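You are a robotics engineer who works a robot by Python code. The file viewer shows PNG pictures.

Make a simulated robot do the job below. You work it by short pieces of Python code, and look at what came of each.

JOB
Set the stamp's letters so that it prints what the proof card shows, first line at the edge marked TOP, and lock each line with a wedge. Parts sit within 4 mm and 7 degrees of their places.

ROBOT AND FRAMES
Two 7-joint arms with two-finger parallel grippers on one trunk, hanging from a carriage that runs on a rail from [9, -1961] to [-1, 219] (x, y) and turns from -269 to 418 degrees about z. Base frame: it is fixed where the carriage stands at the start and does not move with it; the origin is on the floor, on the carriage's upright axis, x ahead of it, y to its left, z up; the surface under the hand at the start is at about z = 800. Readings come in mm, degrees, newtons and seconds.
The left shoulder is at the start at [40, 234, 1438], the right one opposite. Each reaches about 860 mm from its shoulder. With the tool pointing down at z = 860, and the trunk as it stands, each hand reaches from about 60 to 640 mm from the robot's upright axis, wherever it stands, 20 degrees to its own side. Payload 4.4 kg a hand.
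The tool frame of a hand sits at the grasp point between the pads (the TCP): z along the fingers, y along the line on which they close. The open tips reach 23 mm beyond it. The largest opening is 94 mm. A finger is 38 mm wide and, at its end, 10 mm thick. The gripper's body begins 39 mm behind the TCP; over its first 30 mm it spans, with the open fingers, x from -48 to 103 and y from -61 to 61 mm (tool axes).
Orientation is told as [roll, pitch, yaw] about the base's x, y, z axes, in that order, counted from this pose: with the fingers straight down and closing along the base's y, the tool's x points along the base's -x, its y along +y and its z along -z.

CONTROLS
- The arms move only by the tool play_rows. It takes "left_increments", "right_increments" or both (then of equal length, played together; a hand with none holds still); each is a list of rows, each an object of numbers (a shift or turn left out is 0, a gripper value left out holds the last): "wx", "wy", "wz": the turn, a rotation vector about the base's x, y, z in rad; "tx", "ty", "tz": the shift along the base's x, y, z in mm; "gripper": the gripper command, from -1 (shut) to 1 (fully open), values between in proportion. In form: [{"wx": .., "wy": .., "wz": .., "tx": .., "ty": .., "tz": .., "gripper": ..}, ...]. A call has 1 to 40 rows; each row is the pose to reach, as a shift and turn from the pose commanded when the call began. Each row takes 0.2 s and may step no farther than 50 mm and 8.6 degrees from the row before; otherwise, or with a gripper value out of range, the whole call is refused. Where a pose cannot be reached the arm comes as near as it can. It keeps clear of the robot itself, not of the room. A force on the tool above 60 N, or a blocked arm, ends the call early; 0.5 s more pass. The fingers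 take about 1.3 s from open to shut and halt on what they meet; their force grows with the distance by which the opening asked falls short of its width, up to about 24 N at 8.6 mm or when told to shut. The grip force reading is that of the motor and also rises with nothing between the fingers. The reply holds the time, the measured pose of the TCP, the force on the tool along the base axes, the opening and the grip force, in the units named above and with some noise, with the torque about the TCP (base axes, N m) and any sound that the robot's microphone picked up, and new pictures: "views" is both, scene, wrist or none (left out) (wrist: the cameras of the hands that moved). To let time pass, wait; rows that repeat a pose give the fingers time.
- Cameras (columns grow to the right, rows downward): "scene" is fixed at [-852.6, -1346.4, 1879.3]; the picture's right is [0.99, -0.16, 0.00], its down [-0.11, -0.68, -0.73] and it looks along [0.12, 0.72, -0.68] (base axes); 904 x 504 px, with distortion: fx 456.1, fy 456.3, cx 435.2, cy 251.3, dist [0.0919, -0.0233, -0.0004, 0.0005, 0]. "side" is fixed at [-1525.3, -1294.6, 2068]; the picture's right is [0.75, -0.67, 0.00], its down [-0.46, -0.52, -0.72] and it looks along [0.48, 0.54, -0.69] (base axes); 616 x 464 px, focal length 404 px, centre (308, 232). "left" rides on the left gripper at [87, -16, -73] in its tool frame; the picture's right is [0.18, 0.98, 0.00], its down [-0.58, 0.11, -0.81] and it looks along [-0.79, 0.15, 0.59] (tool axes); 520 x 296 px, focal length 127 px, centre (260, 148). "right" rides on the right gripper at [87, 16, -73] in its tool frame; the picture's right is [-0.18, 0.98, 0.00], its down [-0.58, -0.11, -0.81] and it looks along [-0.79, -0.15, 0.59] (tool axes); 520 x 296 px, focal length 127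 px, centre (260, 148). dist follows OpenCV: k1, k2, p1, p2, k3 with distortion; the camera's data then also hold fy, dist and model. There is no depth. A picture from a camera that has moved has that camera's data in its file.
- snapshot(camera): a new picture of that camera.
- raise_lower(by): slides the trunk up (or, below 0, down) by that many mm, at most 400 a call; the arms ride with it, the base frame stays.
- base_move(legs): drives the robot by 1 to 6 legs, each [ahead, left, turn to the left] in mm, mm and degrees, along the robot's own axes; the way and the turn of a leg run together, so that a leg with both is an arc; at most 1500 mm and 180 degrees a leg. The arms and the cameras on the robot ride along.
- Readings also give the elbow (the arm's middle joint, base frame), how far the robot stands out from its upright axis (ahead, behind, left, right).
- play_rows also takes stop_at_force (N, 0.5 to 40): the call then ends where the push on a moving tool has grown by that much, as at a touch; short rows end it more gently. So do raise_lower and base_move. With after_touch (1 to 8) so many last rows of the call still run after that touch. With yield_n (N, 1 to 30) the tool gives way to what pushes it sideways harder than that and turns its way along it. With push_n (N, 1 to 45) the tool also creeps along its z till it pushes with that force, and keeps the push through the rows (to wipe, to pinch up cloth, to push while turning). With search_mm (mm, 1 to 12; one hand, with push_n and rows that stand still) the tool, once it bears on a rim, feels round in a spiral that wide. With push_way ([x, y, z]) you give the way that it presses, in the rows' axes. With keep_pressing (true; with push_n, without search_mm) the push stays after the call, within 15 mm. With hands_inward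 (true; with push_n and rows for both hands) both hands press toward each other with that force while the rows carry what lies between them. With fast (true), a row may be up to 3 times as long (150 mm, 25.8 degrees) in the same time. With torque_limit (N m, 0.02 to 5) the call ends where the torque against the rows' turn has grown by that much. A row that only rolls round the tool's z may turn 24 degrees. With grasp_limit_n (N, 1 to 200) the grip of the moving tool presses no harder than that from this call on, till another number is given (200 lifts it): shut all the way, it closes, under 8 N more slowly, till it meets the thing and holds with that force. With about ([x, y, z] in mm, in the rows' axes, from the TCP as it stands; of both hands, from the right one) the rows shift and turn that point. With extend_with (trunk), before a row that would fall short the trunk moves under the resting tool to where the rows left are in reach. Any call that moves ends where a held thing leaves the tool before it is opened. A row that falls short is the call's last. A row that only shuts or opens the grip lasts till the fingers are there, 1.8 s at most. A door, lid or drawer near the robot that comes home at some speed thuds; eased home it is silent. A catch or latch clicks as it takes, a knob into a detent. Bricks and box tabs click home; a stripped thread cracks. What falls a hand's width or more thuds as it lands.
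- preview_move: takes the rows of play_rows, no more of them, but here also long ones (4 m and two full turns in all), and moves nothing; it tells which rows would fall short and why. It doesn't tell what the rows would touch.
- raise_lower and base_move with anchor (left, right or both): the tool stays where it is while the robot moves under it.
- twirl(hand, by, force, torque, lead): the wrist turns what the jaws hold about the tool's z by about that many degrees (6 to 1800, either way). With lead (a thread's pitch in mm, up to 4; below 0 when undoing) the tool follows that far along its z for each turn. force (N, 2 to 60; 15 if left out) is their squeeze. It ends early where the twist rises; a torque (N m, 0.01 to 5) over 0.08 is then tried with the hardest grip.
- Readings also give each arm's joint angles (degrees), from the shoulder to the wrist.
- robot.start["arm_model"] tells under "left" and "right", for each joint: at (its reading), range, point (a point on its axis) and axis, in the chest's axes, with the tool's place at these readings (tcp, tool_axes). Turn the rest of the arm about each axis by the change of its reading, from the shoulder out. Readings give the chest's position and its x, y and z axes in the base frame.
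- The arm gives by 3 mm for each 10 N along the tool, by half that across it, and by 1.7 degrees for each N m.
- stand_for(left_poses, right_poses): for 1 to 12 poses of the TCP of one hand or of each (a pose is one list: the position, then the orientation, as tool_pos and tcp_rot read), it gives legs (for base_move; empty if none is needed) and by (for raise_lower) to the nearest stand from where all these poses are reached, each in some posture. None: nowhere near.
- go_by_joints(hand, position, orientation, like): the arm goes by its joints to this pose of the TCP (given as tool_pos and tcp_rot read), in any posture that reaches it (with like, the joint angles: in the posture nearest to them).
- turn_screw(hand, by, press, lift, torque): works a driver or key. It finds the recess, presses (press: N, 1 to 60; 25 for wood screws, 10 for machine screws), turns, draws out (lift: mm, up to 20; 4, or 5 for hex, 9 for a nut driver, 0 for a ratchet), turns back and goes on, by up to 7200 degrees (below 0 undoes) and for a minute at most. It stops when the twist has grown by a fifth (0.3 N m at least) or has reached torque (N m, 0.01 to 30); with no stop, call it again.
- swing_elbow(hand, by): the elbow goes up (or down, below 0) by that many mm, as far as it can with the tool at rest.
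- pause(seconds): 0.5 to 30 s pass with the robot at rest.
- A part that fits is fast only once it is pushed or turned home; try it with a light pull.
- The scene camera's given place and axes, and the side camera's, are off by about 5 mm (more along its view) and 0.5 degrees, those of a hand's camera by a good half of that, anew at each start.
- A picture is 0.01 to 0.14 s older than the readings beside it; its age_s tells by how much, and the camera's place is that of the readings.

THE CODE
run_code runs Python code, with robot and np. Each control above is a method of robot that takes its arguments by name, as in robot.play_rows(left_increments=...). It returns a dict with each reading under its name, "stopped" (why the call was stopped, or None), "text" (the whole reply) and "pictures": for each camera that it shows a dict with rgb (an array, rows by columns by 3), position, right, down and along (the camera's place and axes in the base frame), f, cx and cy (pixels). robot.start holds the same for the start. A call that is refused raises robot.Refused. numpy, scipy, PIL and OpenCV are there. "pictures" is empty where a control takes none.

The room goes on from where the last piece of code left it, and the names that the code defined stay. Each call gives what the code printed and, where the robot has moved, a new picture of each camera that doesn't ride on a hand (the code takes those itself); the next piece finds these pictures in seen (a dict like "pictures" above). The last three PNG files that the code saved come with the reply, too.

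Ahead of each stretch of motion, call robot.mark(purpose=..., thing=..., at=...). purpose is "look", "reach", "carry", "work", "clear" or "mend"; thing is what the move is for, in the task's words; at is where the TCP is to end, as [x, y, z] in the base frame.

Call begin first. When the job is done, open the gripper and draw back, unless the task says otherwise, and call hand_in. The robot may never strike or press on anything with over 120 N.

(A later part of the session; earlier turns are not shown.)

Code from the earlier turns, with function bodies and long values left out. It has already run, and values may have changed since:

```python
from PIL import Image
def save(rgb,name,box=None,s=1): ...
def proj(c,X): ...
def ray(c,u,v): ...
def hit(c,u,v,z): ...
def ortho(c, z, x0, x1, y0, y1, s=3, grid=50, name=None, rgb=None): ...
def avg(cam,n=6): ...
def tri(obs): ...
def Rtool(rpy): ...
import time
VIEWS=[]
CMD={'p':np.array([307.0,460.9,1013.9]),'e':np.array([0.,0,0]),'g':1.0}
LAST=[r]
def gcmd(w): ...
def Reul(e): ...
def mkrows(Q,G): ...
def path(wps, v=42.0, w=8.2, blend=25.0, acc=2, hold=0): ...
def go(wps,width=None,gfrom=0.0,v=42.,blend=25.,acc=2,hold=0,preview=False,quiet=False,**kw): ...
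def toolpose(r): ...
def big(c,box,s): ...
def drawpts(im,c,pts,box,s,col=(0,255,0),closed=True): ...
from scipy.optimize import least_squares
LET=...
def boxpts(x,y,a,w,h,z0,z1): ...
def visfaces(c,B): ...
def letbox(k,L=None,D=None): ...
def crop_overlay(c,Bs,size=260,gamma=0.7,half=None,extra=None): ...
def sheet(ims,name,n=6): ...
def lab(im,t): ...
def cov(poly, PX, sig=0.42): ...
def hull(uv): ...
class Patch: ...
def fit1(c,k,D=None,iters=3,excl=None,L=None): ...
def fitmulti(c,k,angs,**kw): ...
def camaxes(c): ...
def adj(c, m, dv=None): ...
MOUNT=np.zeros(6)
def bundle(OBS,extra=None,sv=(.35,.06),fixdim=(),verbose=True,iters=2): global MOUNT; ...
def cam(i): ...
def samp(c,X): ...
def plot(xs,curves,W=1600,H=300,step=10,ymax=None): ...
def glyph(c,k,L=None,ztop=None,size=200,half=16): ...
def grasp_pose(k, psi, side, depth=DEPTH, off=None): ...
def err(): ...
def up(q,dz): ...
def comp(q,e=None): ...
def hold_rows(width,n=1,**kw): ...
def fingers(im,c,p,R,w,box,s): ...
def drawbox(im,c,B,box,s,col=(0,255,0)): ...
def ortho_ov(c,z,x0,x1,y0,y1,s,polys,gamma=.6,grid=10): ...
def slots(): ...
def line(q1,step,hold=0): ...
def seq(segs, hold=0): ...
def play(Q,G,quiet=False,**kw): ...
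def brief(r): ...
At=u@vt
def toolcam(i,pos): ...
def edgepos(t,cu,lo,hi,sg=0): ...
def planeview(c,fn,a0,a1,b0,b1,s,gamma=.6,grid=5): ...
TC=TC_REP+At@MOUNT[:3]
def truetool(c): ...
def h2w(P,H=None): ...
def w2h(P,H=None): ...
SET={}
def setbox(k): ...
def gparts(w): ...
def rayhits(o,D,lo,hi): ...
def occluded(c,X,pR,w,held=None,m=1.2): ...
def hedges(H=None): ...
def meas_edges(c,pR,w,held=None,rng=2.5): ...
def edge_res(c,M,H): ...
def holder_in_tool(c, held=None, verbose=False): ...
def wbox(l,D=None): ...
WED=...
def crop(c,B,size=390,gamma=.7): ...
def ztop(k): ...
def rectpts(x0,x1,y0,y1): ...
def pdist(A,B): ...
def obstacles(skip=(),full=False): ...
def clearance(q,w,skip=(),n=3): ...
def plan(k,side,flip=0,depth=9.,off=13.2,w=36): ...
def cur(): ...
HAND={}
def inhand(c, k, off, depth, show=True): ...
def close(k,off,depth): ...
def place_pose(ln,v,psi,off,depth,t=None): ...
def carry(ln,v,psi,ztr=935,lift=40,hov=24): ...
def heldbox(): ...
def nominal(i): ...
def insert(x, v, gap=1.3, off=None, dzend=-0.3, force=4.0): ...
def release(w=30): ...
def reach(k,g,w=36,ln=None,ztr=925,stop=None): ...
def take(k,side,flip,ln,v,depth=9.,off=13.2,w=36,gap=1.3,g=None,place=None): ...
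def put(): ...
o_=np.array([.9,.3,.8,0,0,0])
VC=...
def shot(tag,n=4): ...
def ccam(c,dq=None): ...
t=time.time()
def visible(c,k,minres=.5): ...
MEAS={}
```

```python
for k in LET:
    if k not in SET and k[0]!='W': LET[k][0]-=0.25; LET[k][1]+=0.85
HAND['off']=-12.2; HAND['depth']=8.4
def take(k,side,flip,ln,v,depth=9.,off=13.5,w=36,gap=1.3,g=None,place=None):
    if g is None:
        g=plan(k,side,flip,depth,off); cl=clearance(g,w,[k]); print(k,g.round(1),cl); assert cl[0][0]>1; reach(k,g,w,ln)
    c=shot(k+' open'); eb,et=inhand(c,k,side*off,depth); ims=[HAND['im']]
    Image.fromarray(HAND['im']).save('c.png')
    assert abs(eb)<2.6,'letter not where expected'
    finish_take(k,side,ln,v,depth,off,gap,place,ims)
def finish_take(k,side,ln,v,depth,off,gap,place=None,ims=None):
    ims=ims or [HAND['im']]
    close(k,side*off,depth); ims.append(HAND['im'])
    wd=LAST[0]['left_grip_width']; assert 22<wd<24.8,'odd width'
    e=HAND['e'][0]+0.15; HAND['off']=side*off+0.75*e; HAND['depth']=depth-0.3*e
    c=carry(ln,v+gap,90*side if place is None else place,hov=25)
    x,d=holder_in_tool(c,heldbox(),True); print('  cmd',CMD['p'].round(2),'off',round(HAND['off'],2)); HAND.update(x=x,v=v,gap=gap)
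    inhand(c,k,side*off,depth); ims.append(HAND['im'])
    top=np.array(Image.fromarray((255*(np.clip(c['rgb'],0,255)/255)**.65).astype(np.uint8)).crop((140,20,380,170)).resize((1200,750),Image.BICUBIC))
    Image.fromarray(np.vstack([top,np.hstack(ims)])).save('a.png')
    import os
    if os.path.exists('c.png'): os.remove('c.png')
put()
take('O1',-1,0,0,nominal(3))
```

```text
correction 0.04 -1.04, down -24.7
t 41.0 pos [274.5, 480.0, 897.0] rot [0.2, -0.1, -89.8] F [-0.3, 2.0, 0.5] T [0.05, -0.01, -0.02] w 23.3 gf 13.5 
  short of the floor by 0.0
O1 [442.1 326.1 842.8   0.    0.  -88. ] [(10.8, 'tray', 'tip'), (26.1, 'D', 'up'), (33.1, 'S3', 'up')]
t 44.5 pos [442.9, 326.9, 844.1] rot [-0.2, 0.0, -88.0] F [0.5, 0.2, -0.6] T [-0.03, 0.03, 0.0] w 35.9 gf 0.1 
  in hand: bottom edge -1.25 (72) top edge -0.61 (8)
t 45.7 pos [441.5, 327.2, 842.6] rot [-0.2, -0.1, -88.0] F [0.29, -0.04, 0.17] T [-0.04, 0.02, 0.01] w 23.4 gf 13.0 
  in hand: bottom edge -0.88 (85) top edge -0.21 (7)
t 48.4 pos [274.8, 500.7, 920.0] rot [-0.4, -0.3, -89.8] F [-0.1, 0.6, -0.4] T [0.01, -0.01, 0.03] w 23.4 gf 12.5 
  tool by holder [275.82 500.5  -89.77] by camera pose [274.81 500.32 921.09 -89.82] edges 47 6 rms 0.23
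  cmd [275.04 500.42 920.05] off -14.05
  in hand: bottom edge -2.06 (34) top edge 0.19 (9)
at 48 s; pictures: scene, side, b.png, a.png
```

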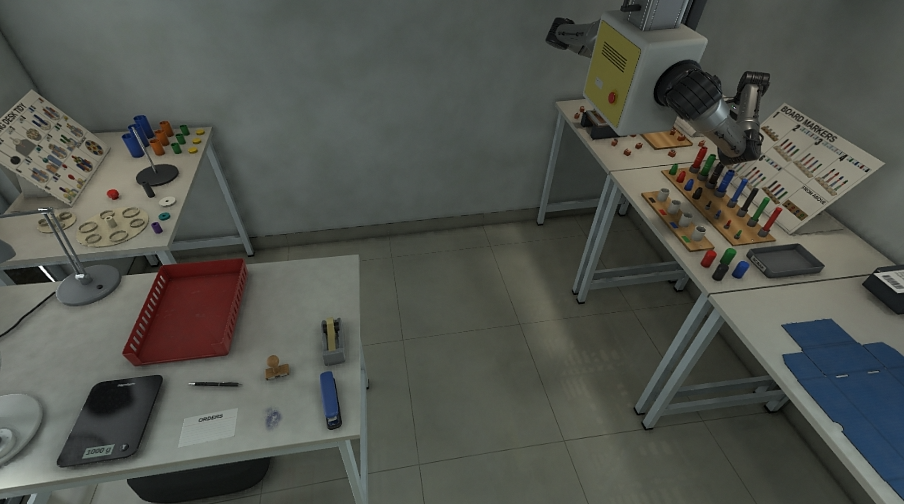

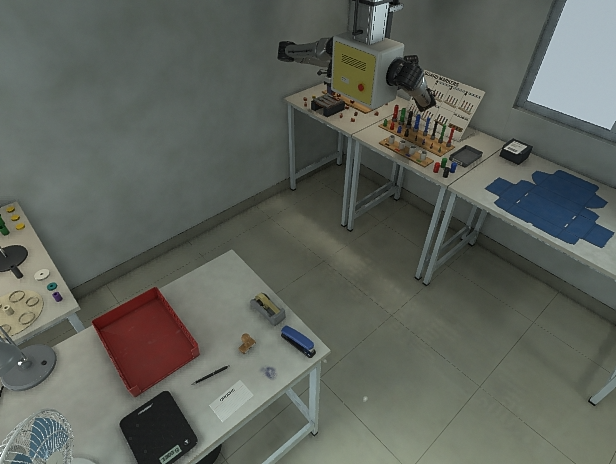

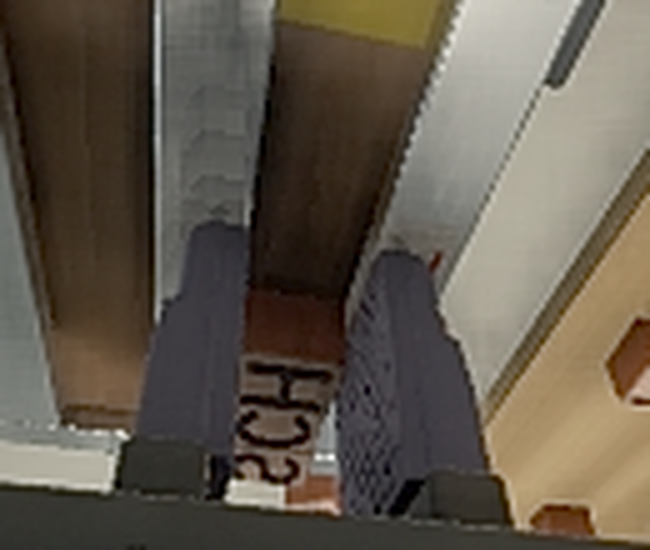

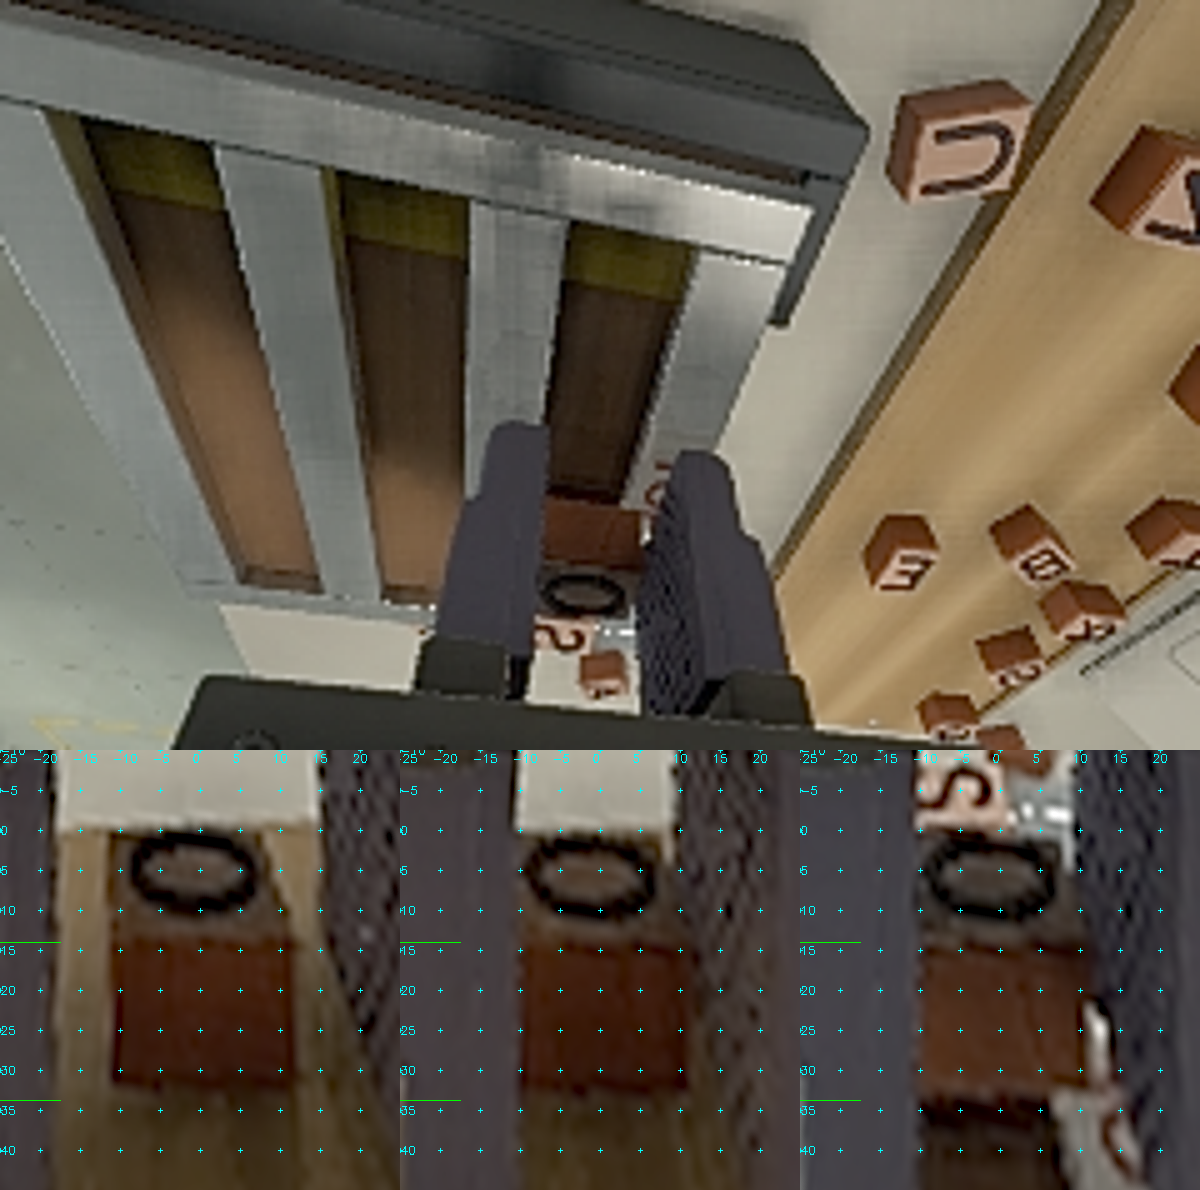

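```python
def put(k_=0.65):
    x=HAND['x'].copy(); x[:2]=CMD['p'][:2]+k_*(x[:2]-CMD['p'][:2])
    r=insert(x,HAND['v'],HAND['gap']); c=shot(HAND['k']+' seated')
    save(255*(np.clip(c['rgb'],0,255)/255)**.6,'b.png',(200,60,330,170),5)
    assert HAND['left']<1.2,'stopped early'
    release()
put()
g=plan('O2',-1,180,9,13.5); print(g,clearance(g,36,['O2']))
c=reach('O2',g,36,0,stop=up(g,62))
brief(LAST[0]); print(LAST[0]['left_joint angles'],LAST[0]['left_elbow'])
for k in LET:
    if k not in SET and k[0]!='W' and (k=='O2' or visible(c,k)): print(k,np.round(LET[k][:3],1),fit1(ccam(c),k,iters=2))
save(255*(np.clip(c['rgb'],0,255)/255)**.7,'a.png',(60,0,460,170),4)
```

```text
correction -0.51 -1.35, down -25.3
t 50.8 pos [273.5, 500.0, 895.5] rot [-0.4, -0.3, -89.8] F [-0.4, -0.4, -0.4] T [0.0, -0.04, 0.01] w 23.4 gf 13.8 
  short of the floor by 0.0
[ 429.95262615  228.06612573  832.95211035    0.            0.
 -153.48869414] [(8.0, 'tray', 'tip'), (33.4, 'lip1', 'tip'), (41.9, 'pens', 'body')]
t 54.2 pos [429.8, 228.6, 894.0] rot [-0.2, 0.2, -153.6] F [0.7, 0.7, 0.0] T [-0.02, 0.01, -0.03] w 36.2 gf 0.1 
t 54.2 pos [429.8, 228.6, 894.0] rot [-0.2, 0.2, -153.6] F [0.7, 0.7, 0.0] T [-0.02, 0.01, -0.03] w 36.2 gf 0.1 
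[25.6, 38.6, -44.9, 109.1, 45.2, -98.5, -106.5] [191.3, 453.8, 1030.8]
O2 [417.9 222.  116.5] (array([419.80310221, 221.3582849 , 116.82981979]), np.float64(9.527400677376457))
A [314.3 308.   26.5] (array([316.63883586, 306.0821011 ,  26.84015025]), np.float64(10.127024474872622))
K [337.1 408.7 111.4] (array([339.3763971 , 405.90195597, 112.16397237]), np.float64(16.19576665323992))
at 54 s; pictures: scene, side, b.png, a.png
```

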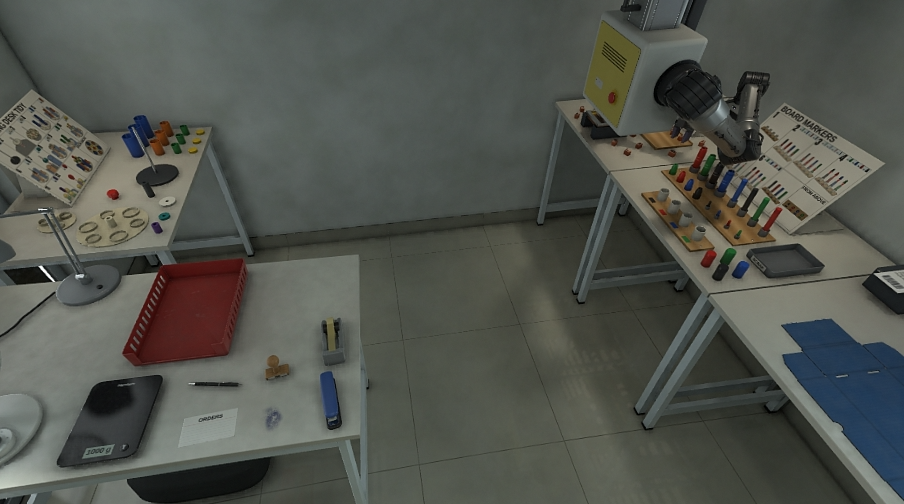

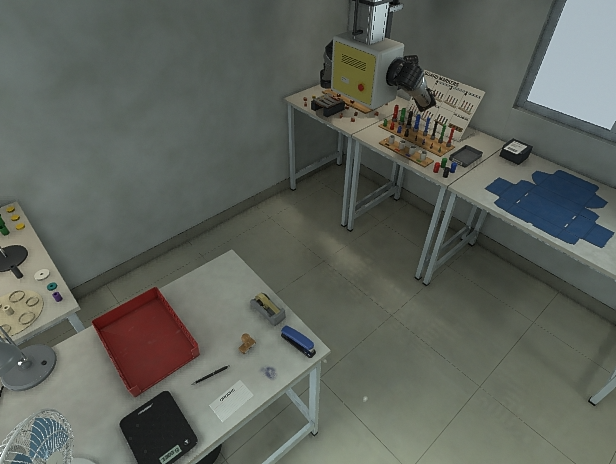

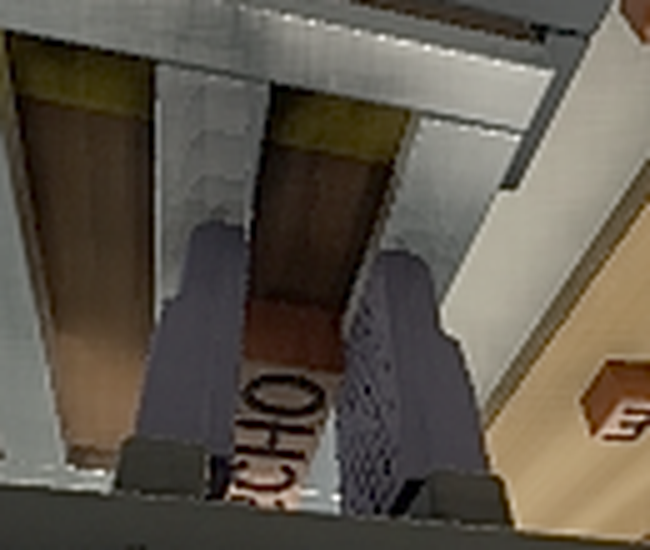

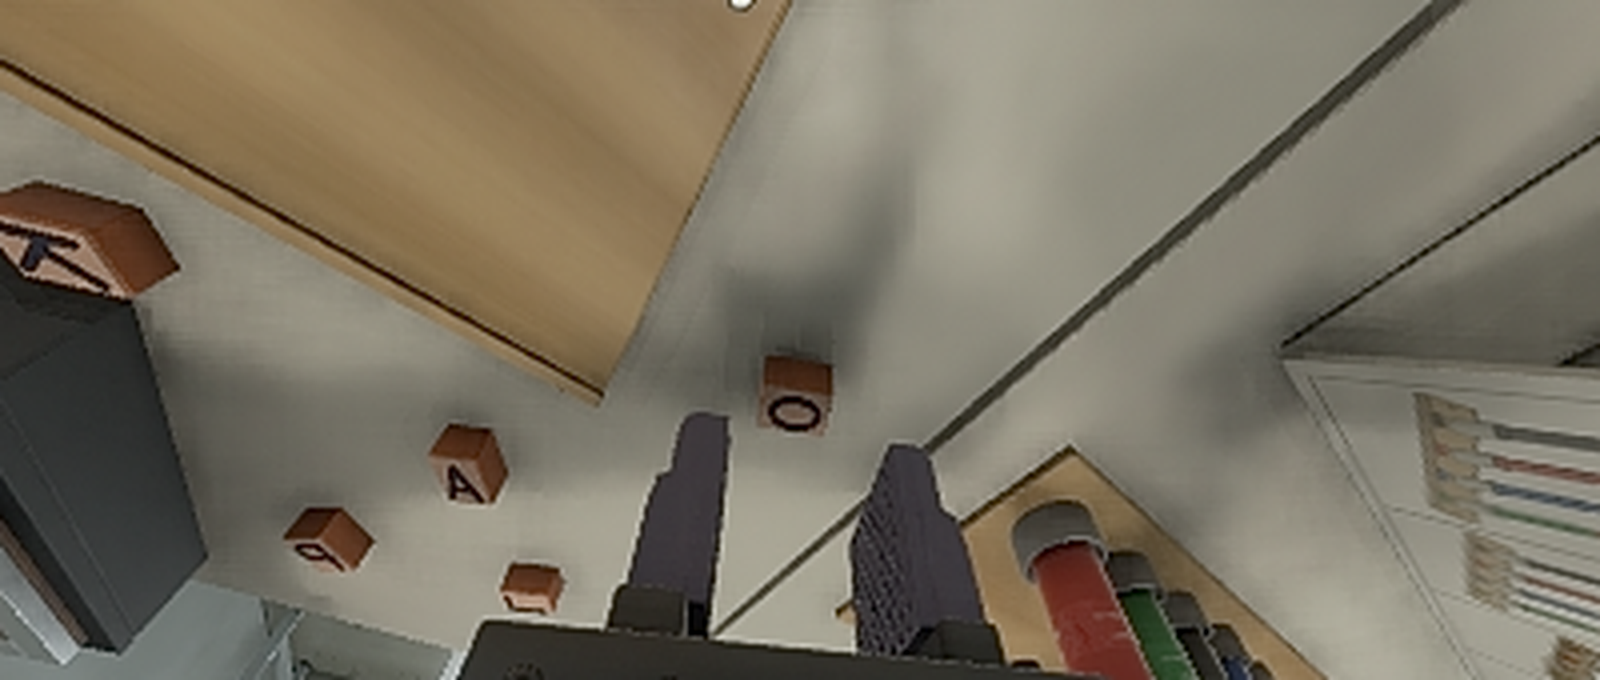

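```python
LET['O2'][:3]=[419.3,221.3,116.8]
g=up(plan('O2',-1,180,9,13.5),.4)
go([g],v=22,acc=2)
take('O2',-1,180,0,nominal(4),g=g)
```

```text
t 55.5 pos [430.7, 228.4, 834.1] rot [-0.2, 0.1, -153.5] F [0.2, -0.1, 0.3] T [-0.01, -0.01, -0.01] w 36.2 gf 0.0 
  in hand: bottom edge 0.63 (68) top edge 1.96 (11)
t 56.7 pos [431.7, 228.2, 834.5] rot [-0.2, 0.0, -153.0] F [-0.11, -0.04, -0.08] T [-0.02, 0.01, 0.0] w 23.2 gf 13.5 
  in hand: bottom edge 1.23 (72) top edge 2.67 (9)
t 59.9 pos [275.0, 517.0, 920.5] rot [0.0, -0.1, -90.0] F [0.2, 0.7, -0.1] T [-0.02, 0.0, 0.0] w 23.2 gf 13.9 
  tool by holder [274.34 515.79 -90.01] by camera pose [274.08 515.84 919.92 -90.1 ] edges 42 6 rms 0.19
  cmd [275.01 515.63 920.69] off -12.46
  in hand: bottom edge 3.23 (55) top edge 2.76 (8)
at 60 s; pictures: scene, side, a.png
```

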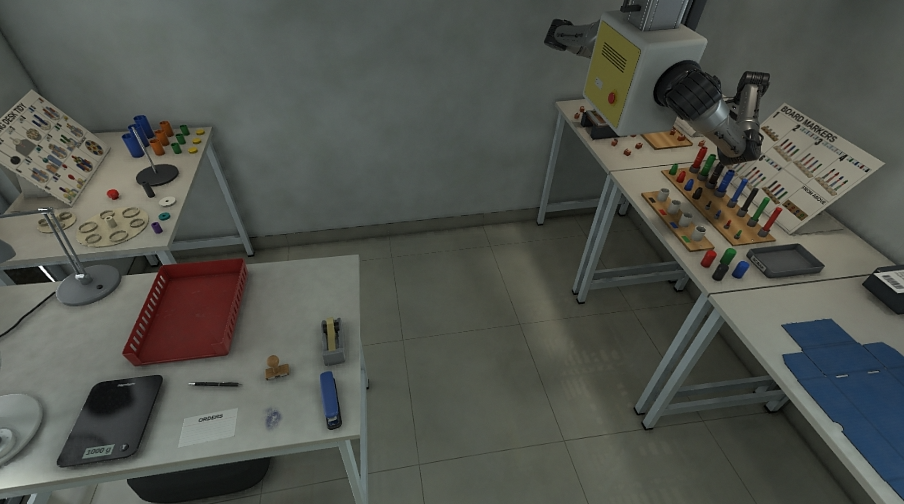

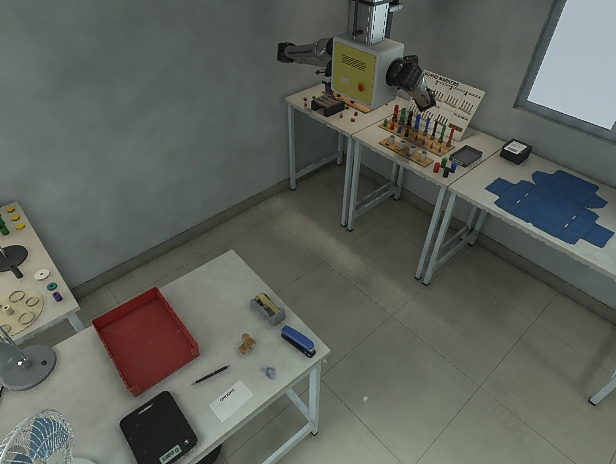

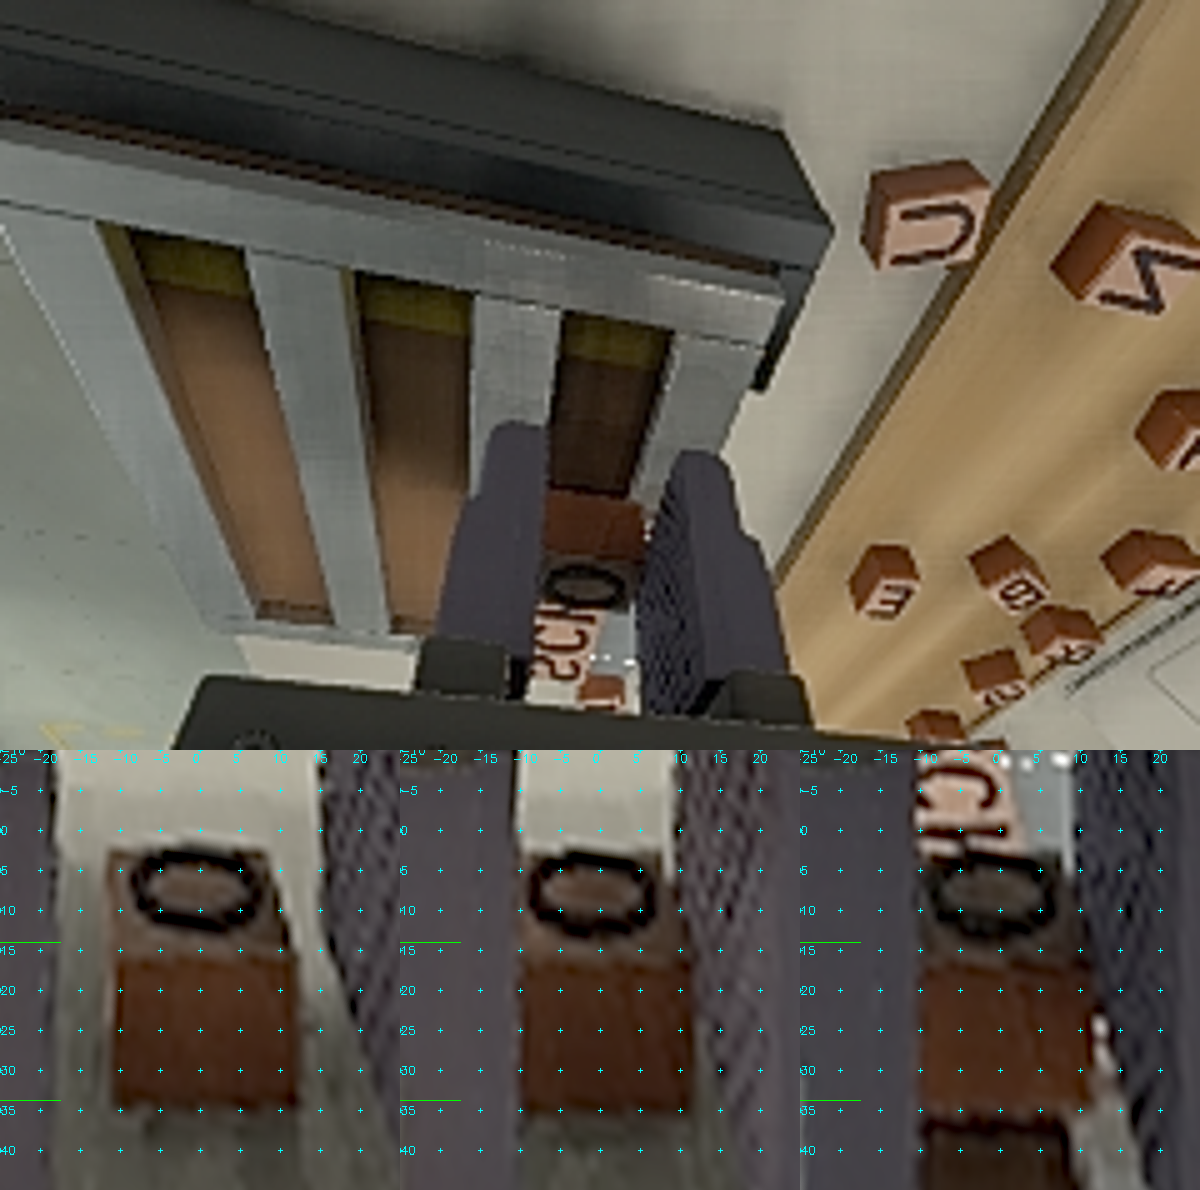

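```python
put()
take('L2',-1,0,0,nominal(5))
```

```text
correction 0.44 -1.40, down -25.3
t 62.4 pos [275.3, 514.9, 896.5] rot [0.1, 0.0, -90.0] F [-0.2, 2.1, 0.3] T [0.01, -0.01, 0.02] w 23.2 gf 13.2 
  short of the floor by 0.0
L2 [ 254.8  273.5  833.     0.     0.  -152. ] [(39.0, 'A', 'tip'), (42.2, 'cradle', 'cam'), (44.2, 'P2', 'up')]
t 66.5 pos [254.4, 273.2, 832.6] rot [0.0, -0.3, -151.8] F [-0.5, 0.4, 0.6] T [0.01, -0.03, -0.01] w 36.0 gf 0.0 
  in hand: bottom edge 0.01 (75) top edge 0.40 (9)
t 67.7 pos [254.7, 273.1, 832.7] rot [-0.3, 0.0, -151.9] F [-0.07, -0.09, 0.05] T [-0.02, 0.01, 0.01] w 23.2 gf 13.6 
  in hand: bottom edge -0.52 (73) top edge 0.06 (7)
t 70.5 pos [275.4, 532.9, 921.3] rot [-0.1, 0.1, -89.8] F [0.0, 0.7, 0.3] T [0.01, 0.0, 0.02] w 23.2 gf 13.8 
  tool by holder [275.67 533.36 -89.89] by camera pose [273.6  533.38 920.88 -89.99] edges 37 6 rms 0.22
  cmd [274.98 533.75 920.16] off -13.78
  in hand: bottom edge 3.09 (53) top edge 0.56 (9)
at 70 s; pictures: scene, side, b.png, a.png
```

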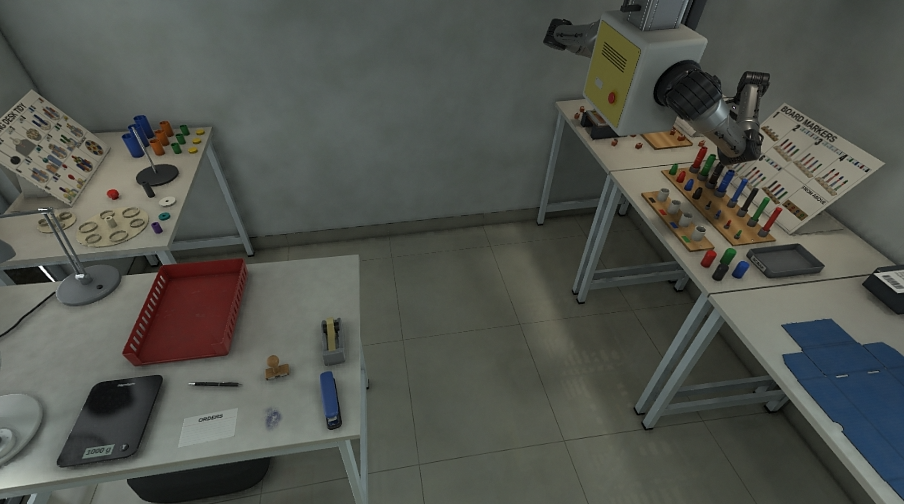

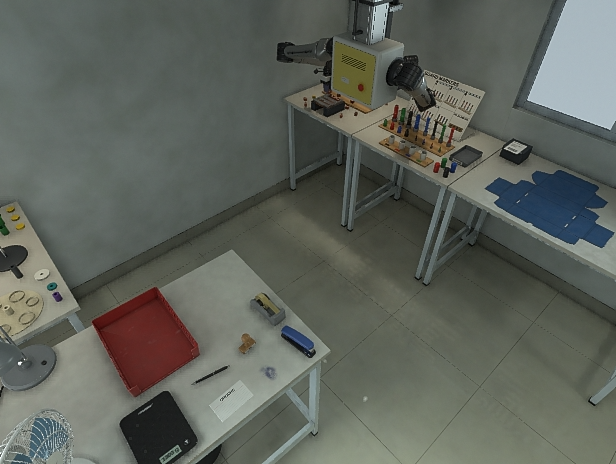

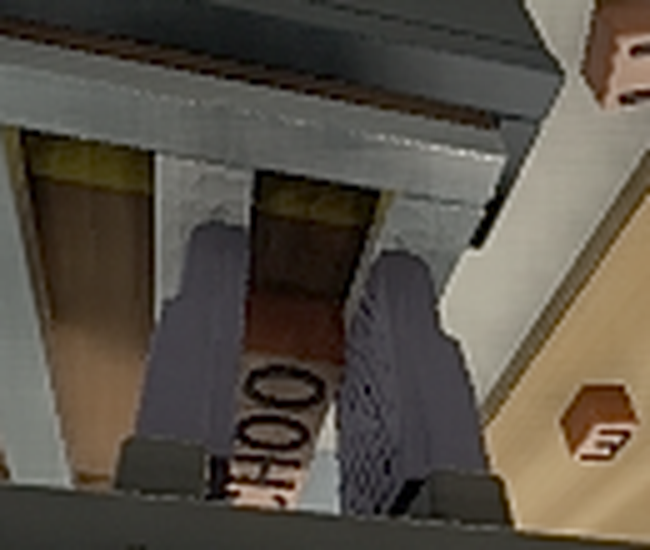

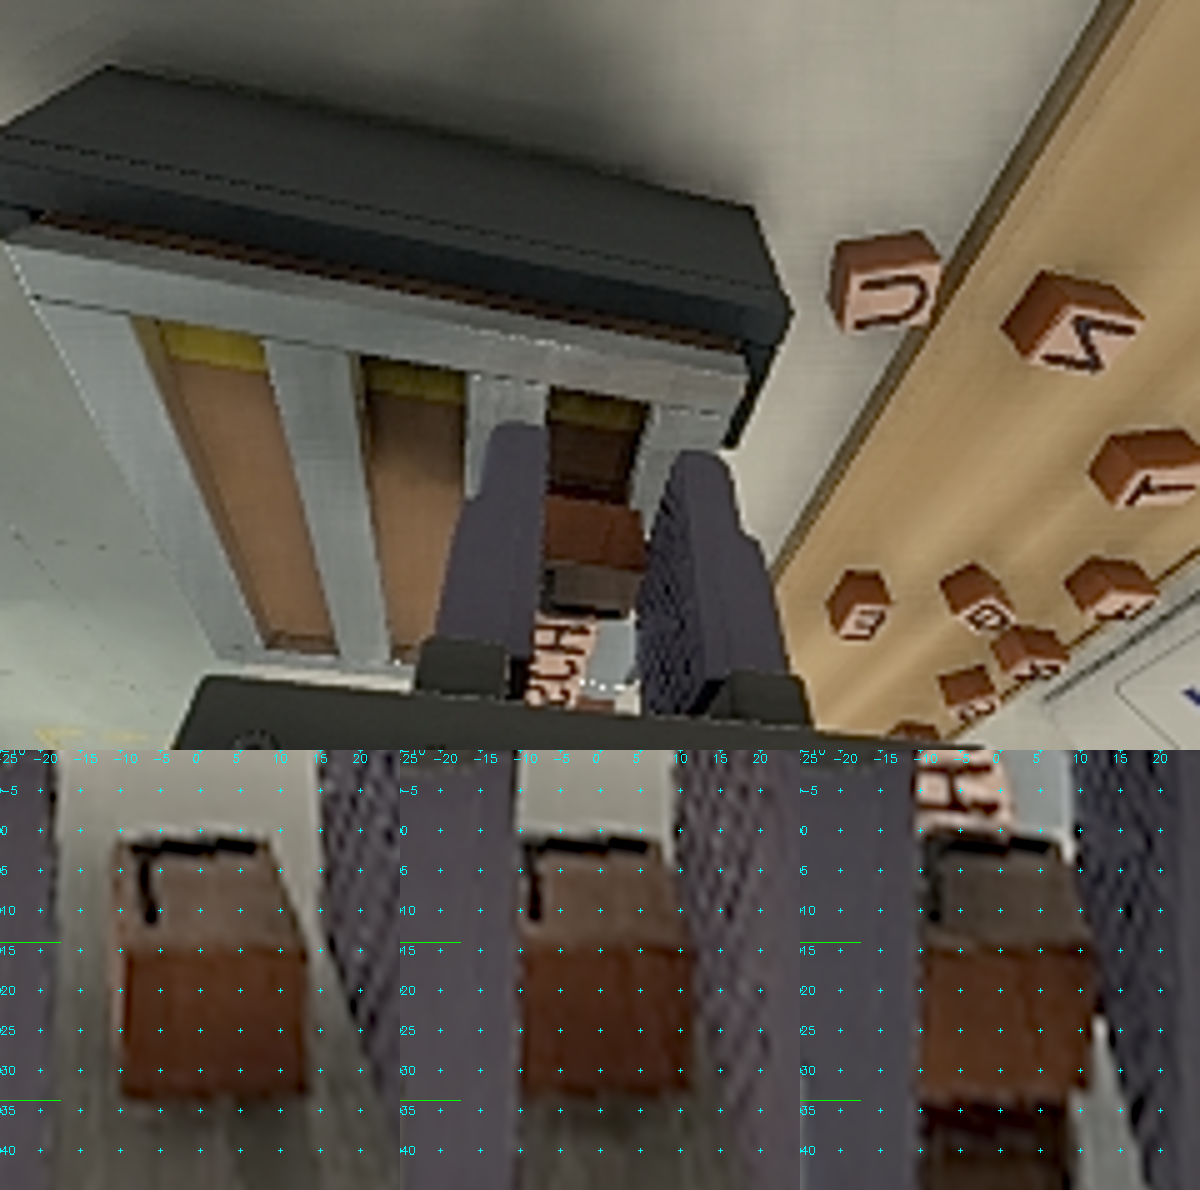

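```python
put()
take('S2',-1,0,1,nominal(0))
```

```text
correction -0.45 -1.04, down -25.3
t 72.8 pos [274.0, 532.0, 894.9] rot [0.0, 0.1, -89.9] F [-0.3, 0.2, 0.9] T [0.02, 0.02, 0.02] w 23.2 gf 14.1 
  short of the floor by 0.0
S2 [195.6 685.1 833.    0.    0.  -11.2] [(24.5, 'P1', 'up'), (48.9, 'W3', 'tip'), (53.0, 'W2', 'tip')]
t 77.0 pos [195.4, 683.9, 833.4] rot [-0.2, 0.1, -11.3] F [0.7, -0.2, 0.0] T [0.01, 0.02, 0.03] w 35.9 gf 0.0 
  in hand: bottom edge 2.64 (39) top edge 3.28 (14)
Traceback (most recent call last):
  File "code37", line 3, in <module>
    take('S2',-1,0,1,nominal(0))
    ~~~~^^^^^^^^^^^^^^^^^^^^^^^^
  File "code33", line 10, in take
    assert abs(eb)<2.6,'letter not where expected'
           ^^^^^^^^^^^
AssertionError: letter not where expected
at 77 s; pictures: scene, side, b.png, c.png
```

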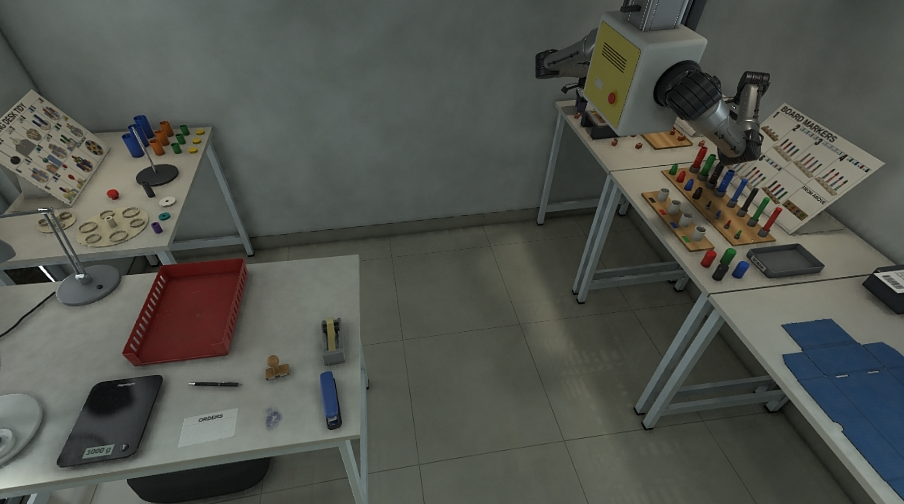

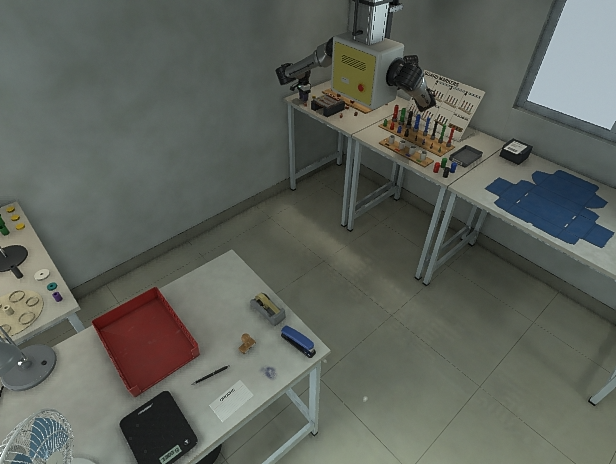

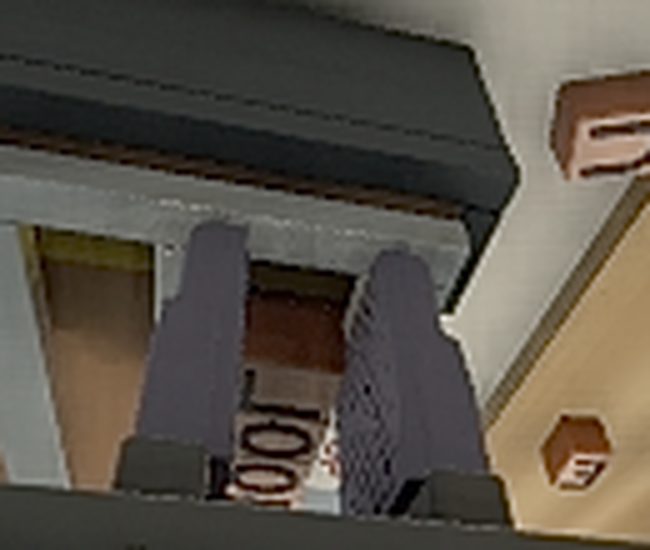

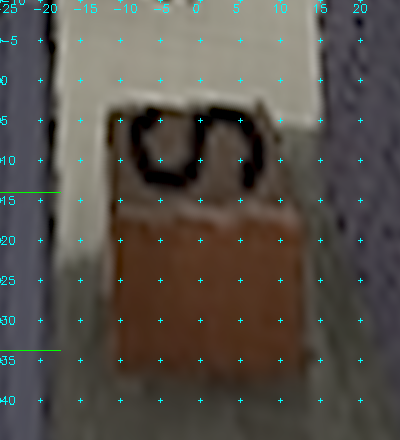

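```python
c=VIEWS[-1]; print(truetool(c)[0]-CMD['p'])
def fitw(c,k,L=None):
    L=np.array((LET[k] if L is None else L)[:3],float)
    for it in range(2):
        pa=Patch(c,wbox(L),margin=3,glyph=False)
        o=least_squares(lambda x:pa.res(c,wbox(x)),L,loss='soft_l1',f_scale=8,x_scale=[1,1,3],max_nfev=25); L=o.x
    return L,np.sqrt(np.mean(o.fun**2))
for k in WED: print(k,np.round(LET[k][:3],1),fitw(ccam(c),k),fitw(ccam(VIEWS[8]),k)[0])
save(255*(np.clip(c['rgb'],0,255)/255)**.7,'b.png',(60,0,460,170),4)
finish_take('S2',-1,1,nominal(0),9.,13.5,1.6)
```

```text
[1.03699796 0.11980338 0.92135279]
W1 [323.1 630.4  88.9] (array([332.94455957, 622.04262512,  -1.50987436]), np.float64(4.3193226338709705)) [323.18033473 630.77195146  88.1985103 ]
W2 [276.8 667.9 -51.2] (array([275.73792452, 669.43236858, -48.67869654]), np.float64(16.12904406753324)) [276.13181533 668.49242774 -51.61640916]
W3 [256.4 622.2  54.7] (array([255.89294279, 630.49920552,  62.43557263]), np.float64(16.86504531105677)) [256.01231186 622.00304836  52.31742208]
t 78.2 pos [195.0, 684.3, 833.6] rot [-0.2, -0.4, -11.6] F [-0.21, 0.09, -0.06] T [0.01, -0.02, -0.02] w 23.4 gf 13.9 
  in hand: bottom edge 2.12 (51) top edge 3.04 (10)
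t 81.4 pos [233.3, 448.5, 921.8] rot [0.2, 0.0, -89.9] F [-0.3, 0.4, -0.1] T [0.01, 0.01, -0.02] w 23.4 gf 13.1 
  tool by holder [233.78 447.96 -89.73] by camera pose [233.07 448.49 921.91 -89.89] edges 33 2 rms 0.34
  cmd [233.44 448.   920.95] off -11.8
  in hand: bottom edge 0.70 (25) top edge 3.14 (7)
at 81 s; pictures: scene, side, b.png, a.png
```

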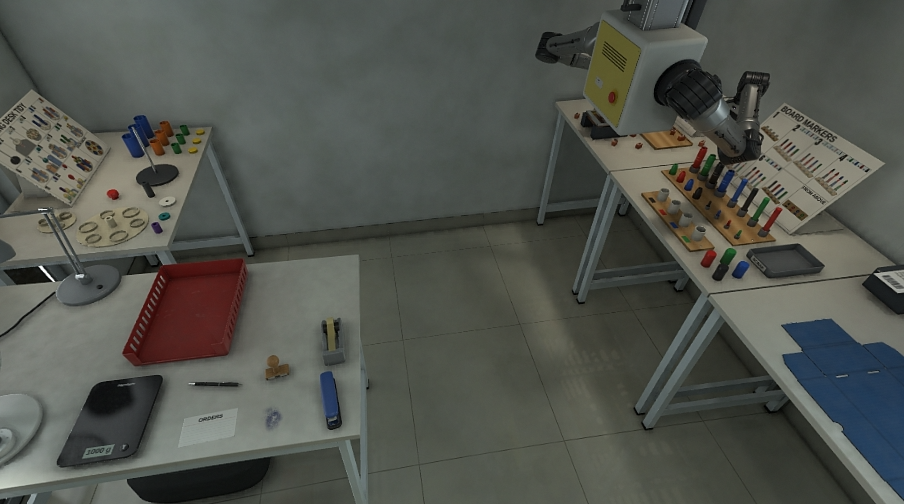

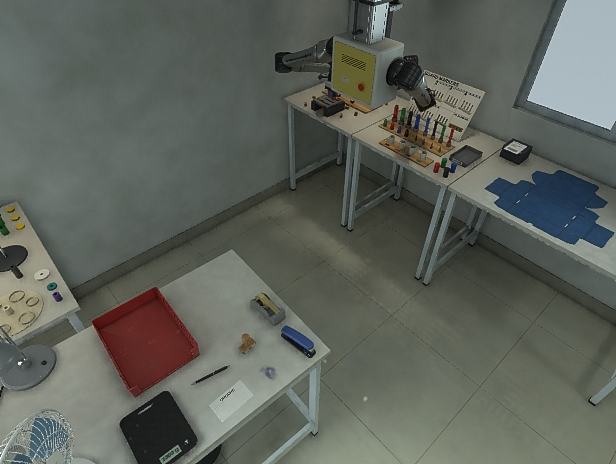

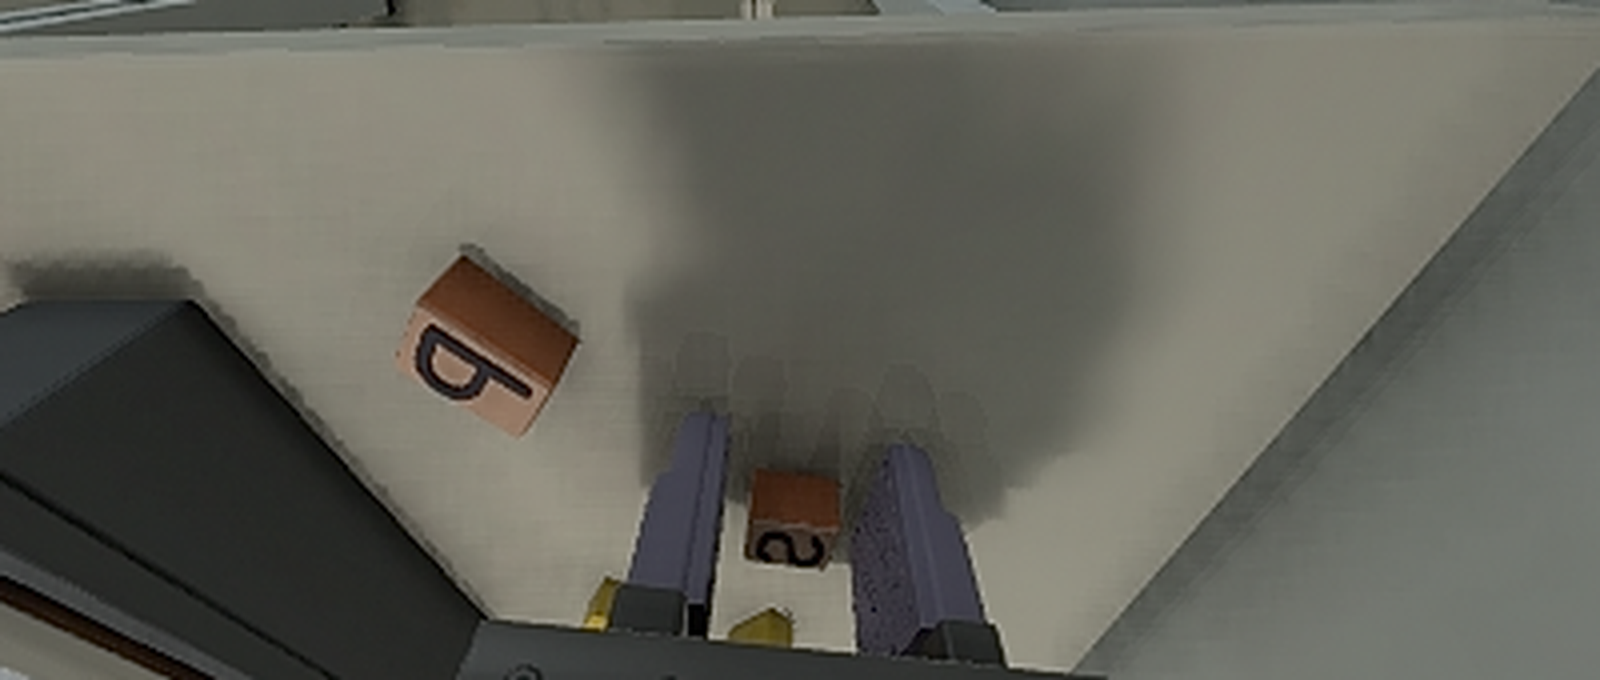

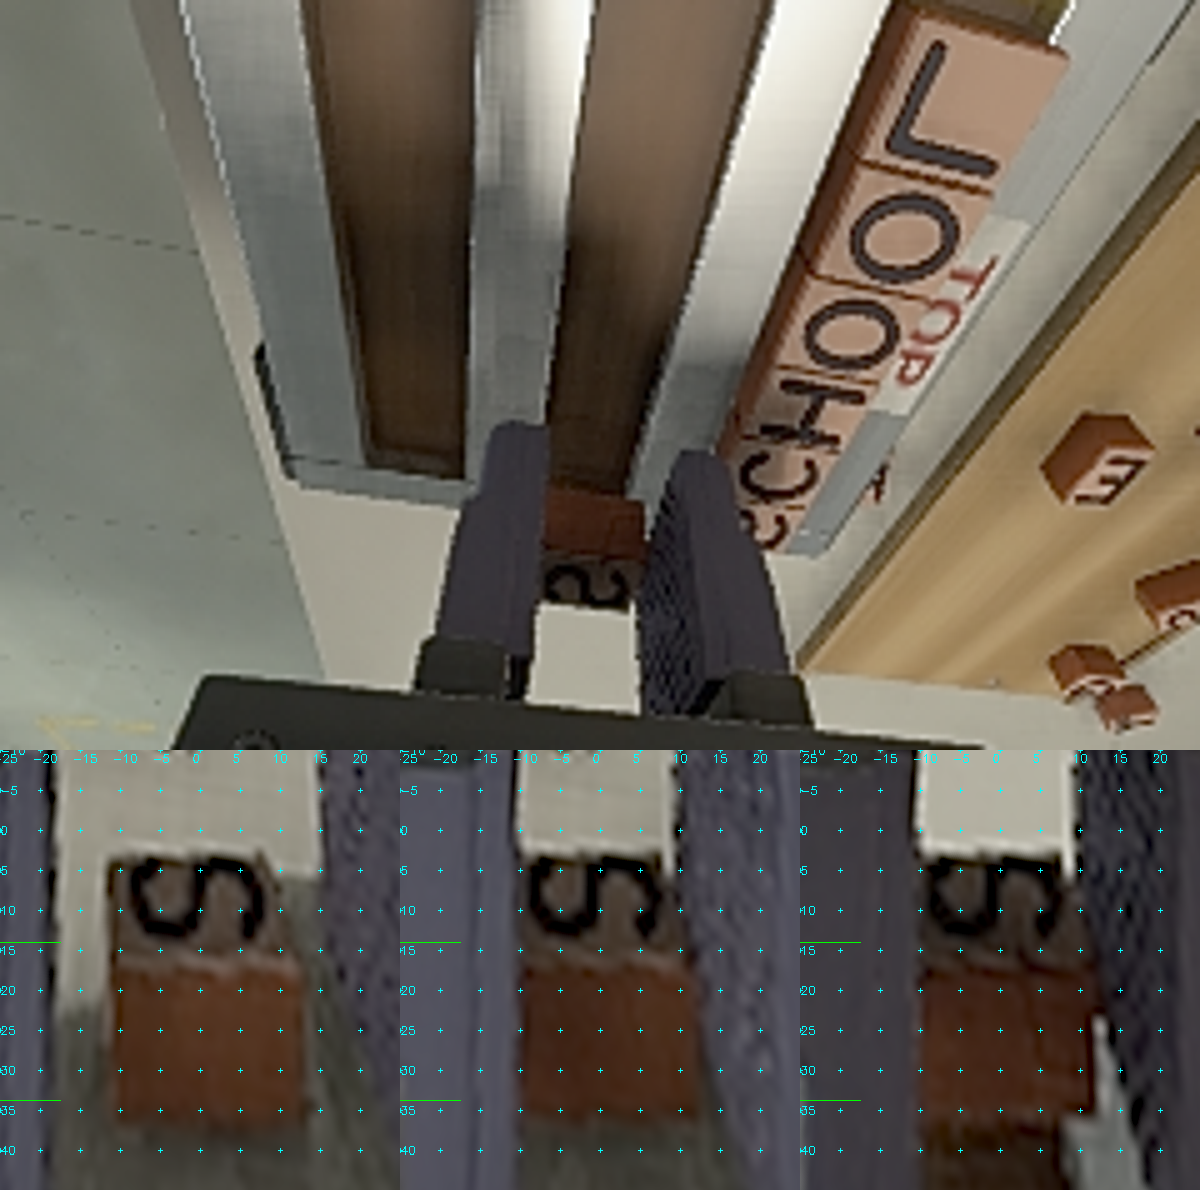

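```python
c=VIEWS[-1]; x,d=holder_in_tool(c,heldbox())
cells=[[(275.1+12,426.3+17*i),(275.1-12,426.3+17*i),(275.1-12,443.3+17*i),(275.1+12,443.3+17*i)] for i in range(6)]
im=np.vstack([ortho_ov(d,881.3,250,300,415,545,11,[]),ortho_ov(d,881.3,250,300,415,545,11,cells)])
Image.fromarray(im).save('c.png')
c=VIEWS[-2]; print('P1',LET['P1'],fit1(ccam(c),'P1'))
```

```text
P1 [np.float64(159.79818689109976), np.float64(623.6756993562386), np.float64(223.71496833221934), 0] (array([158.0962283 , 624.4009797 , 224.65454196]), np.float64(12.443875999412695))
at 81 s; pictures: c.png
```

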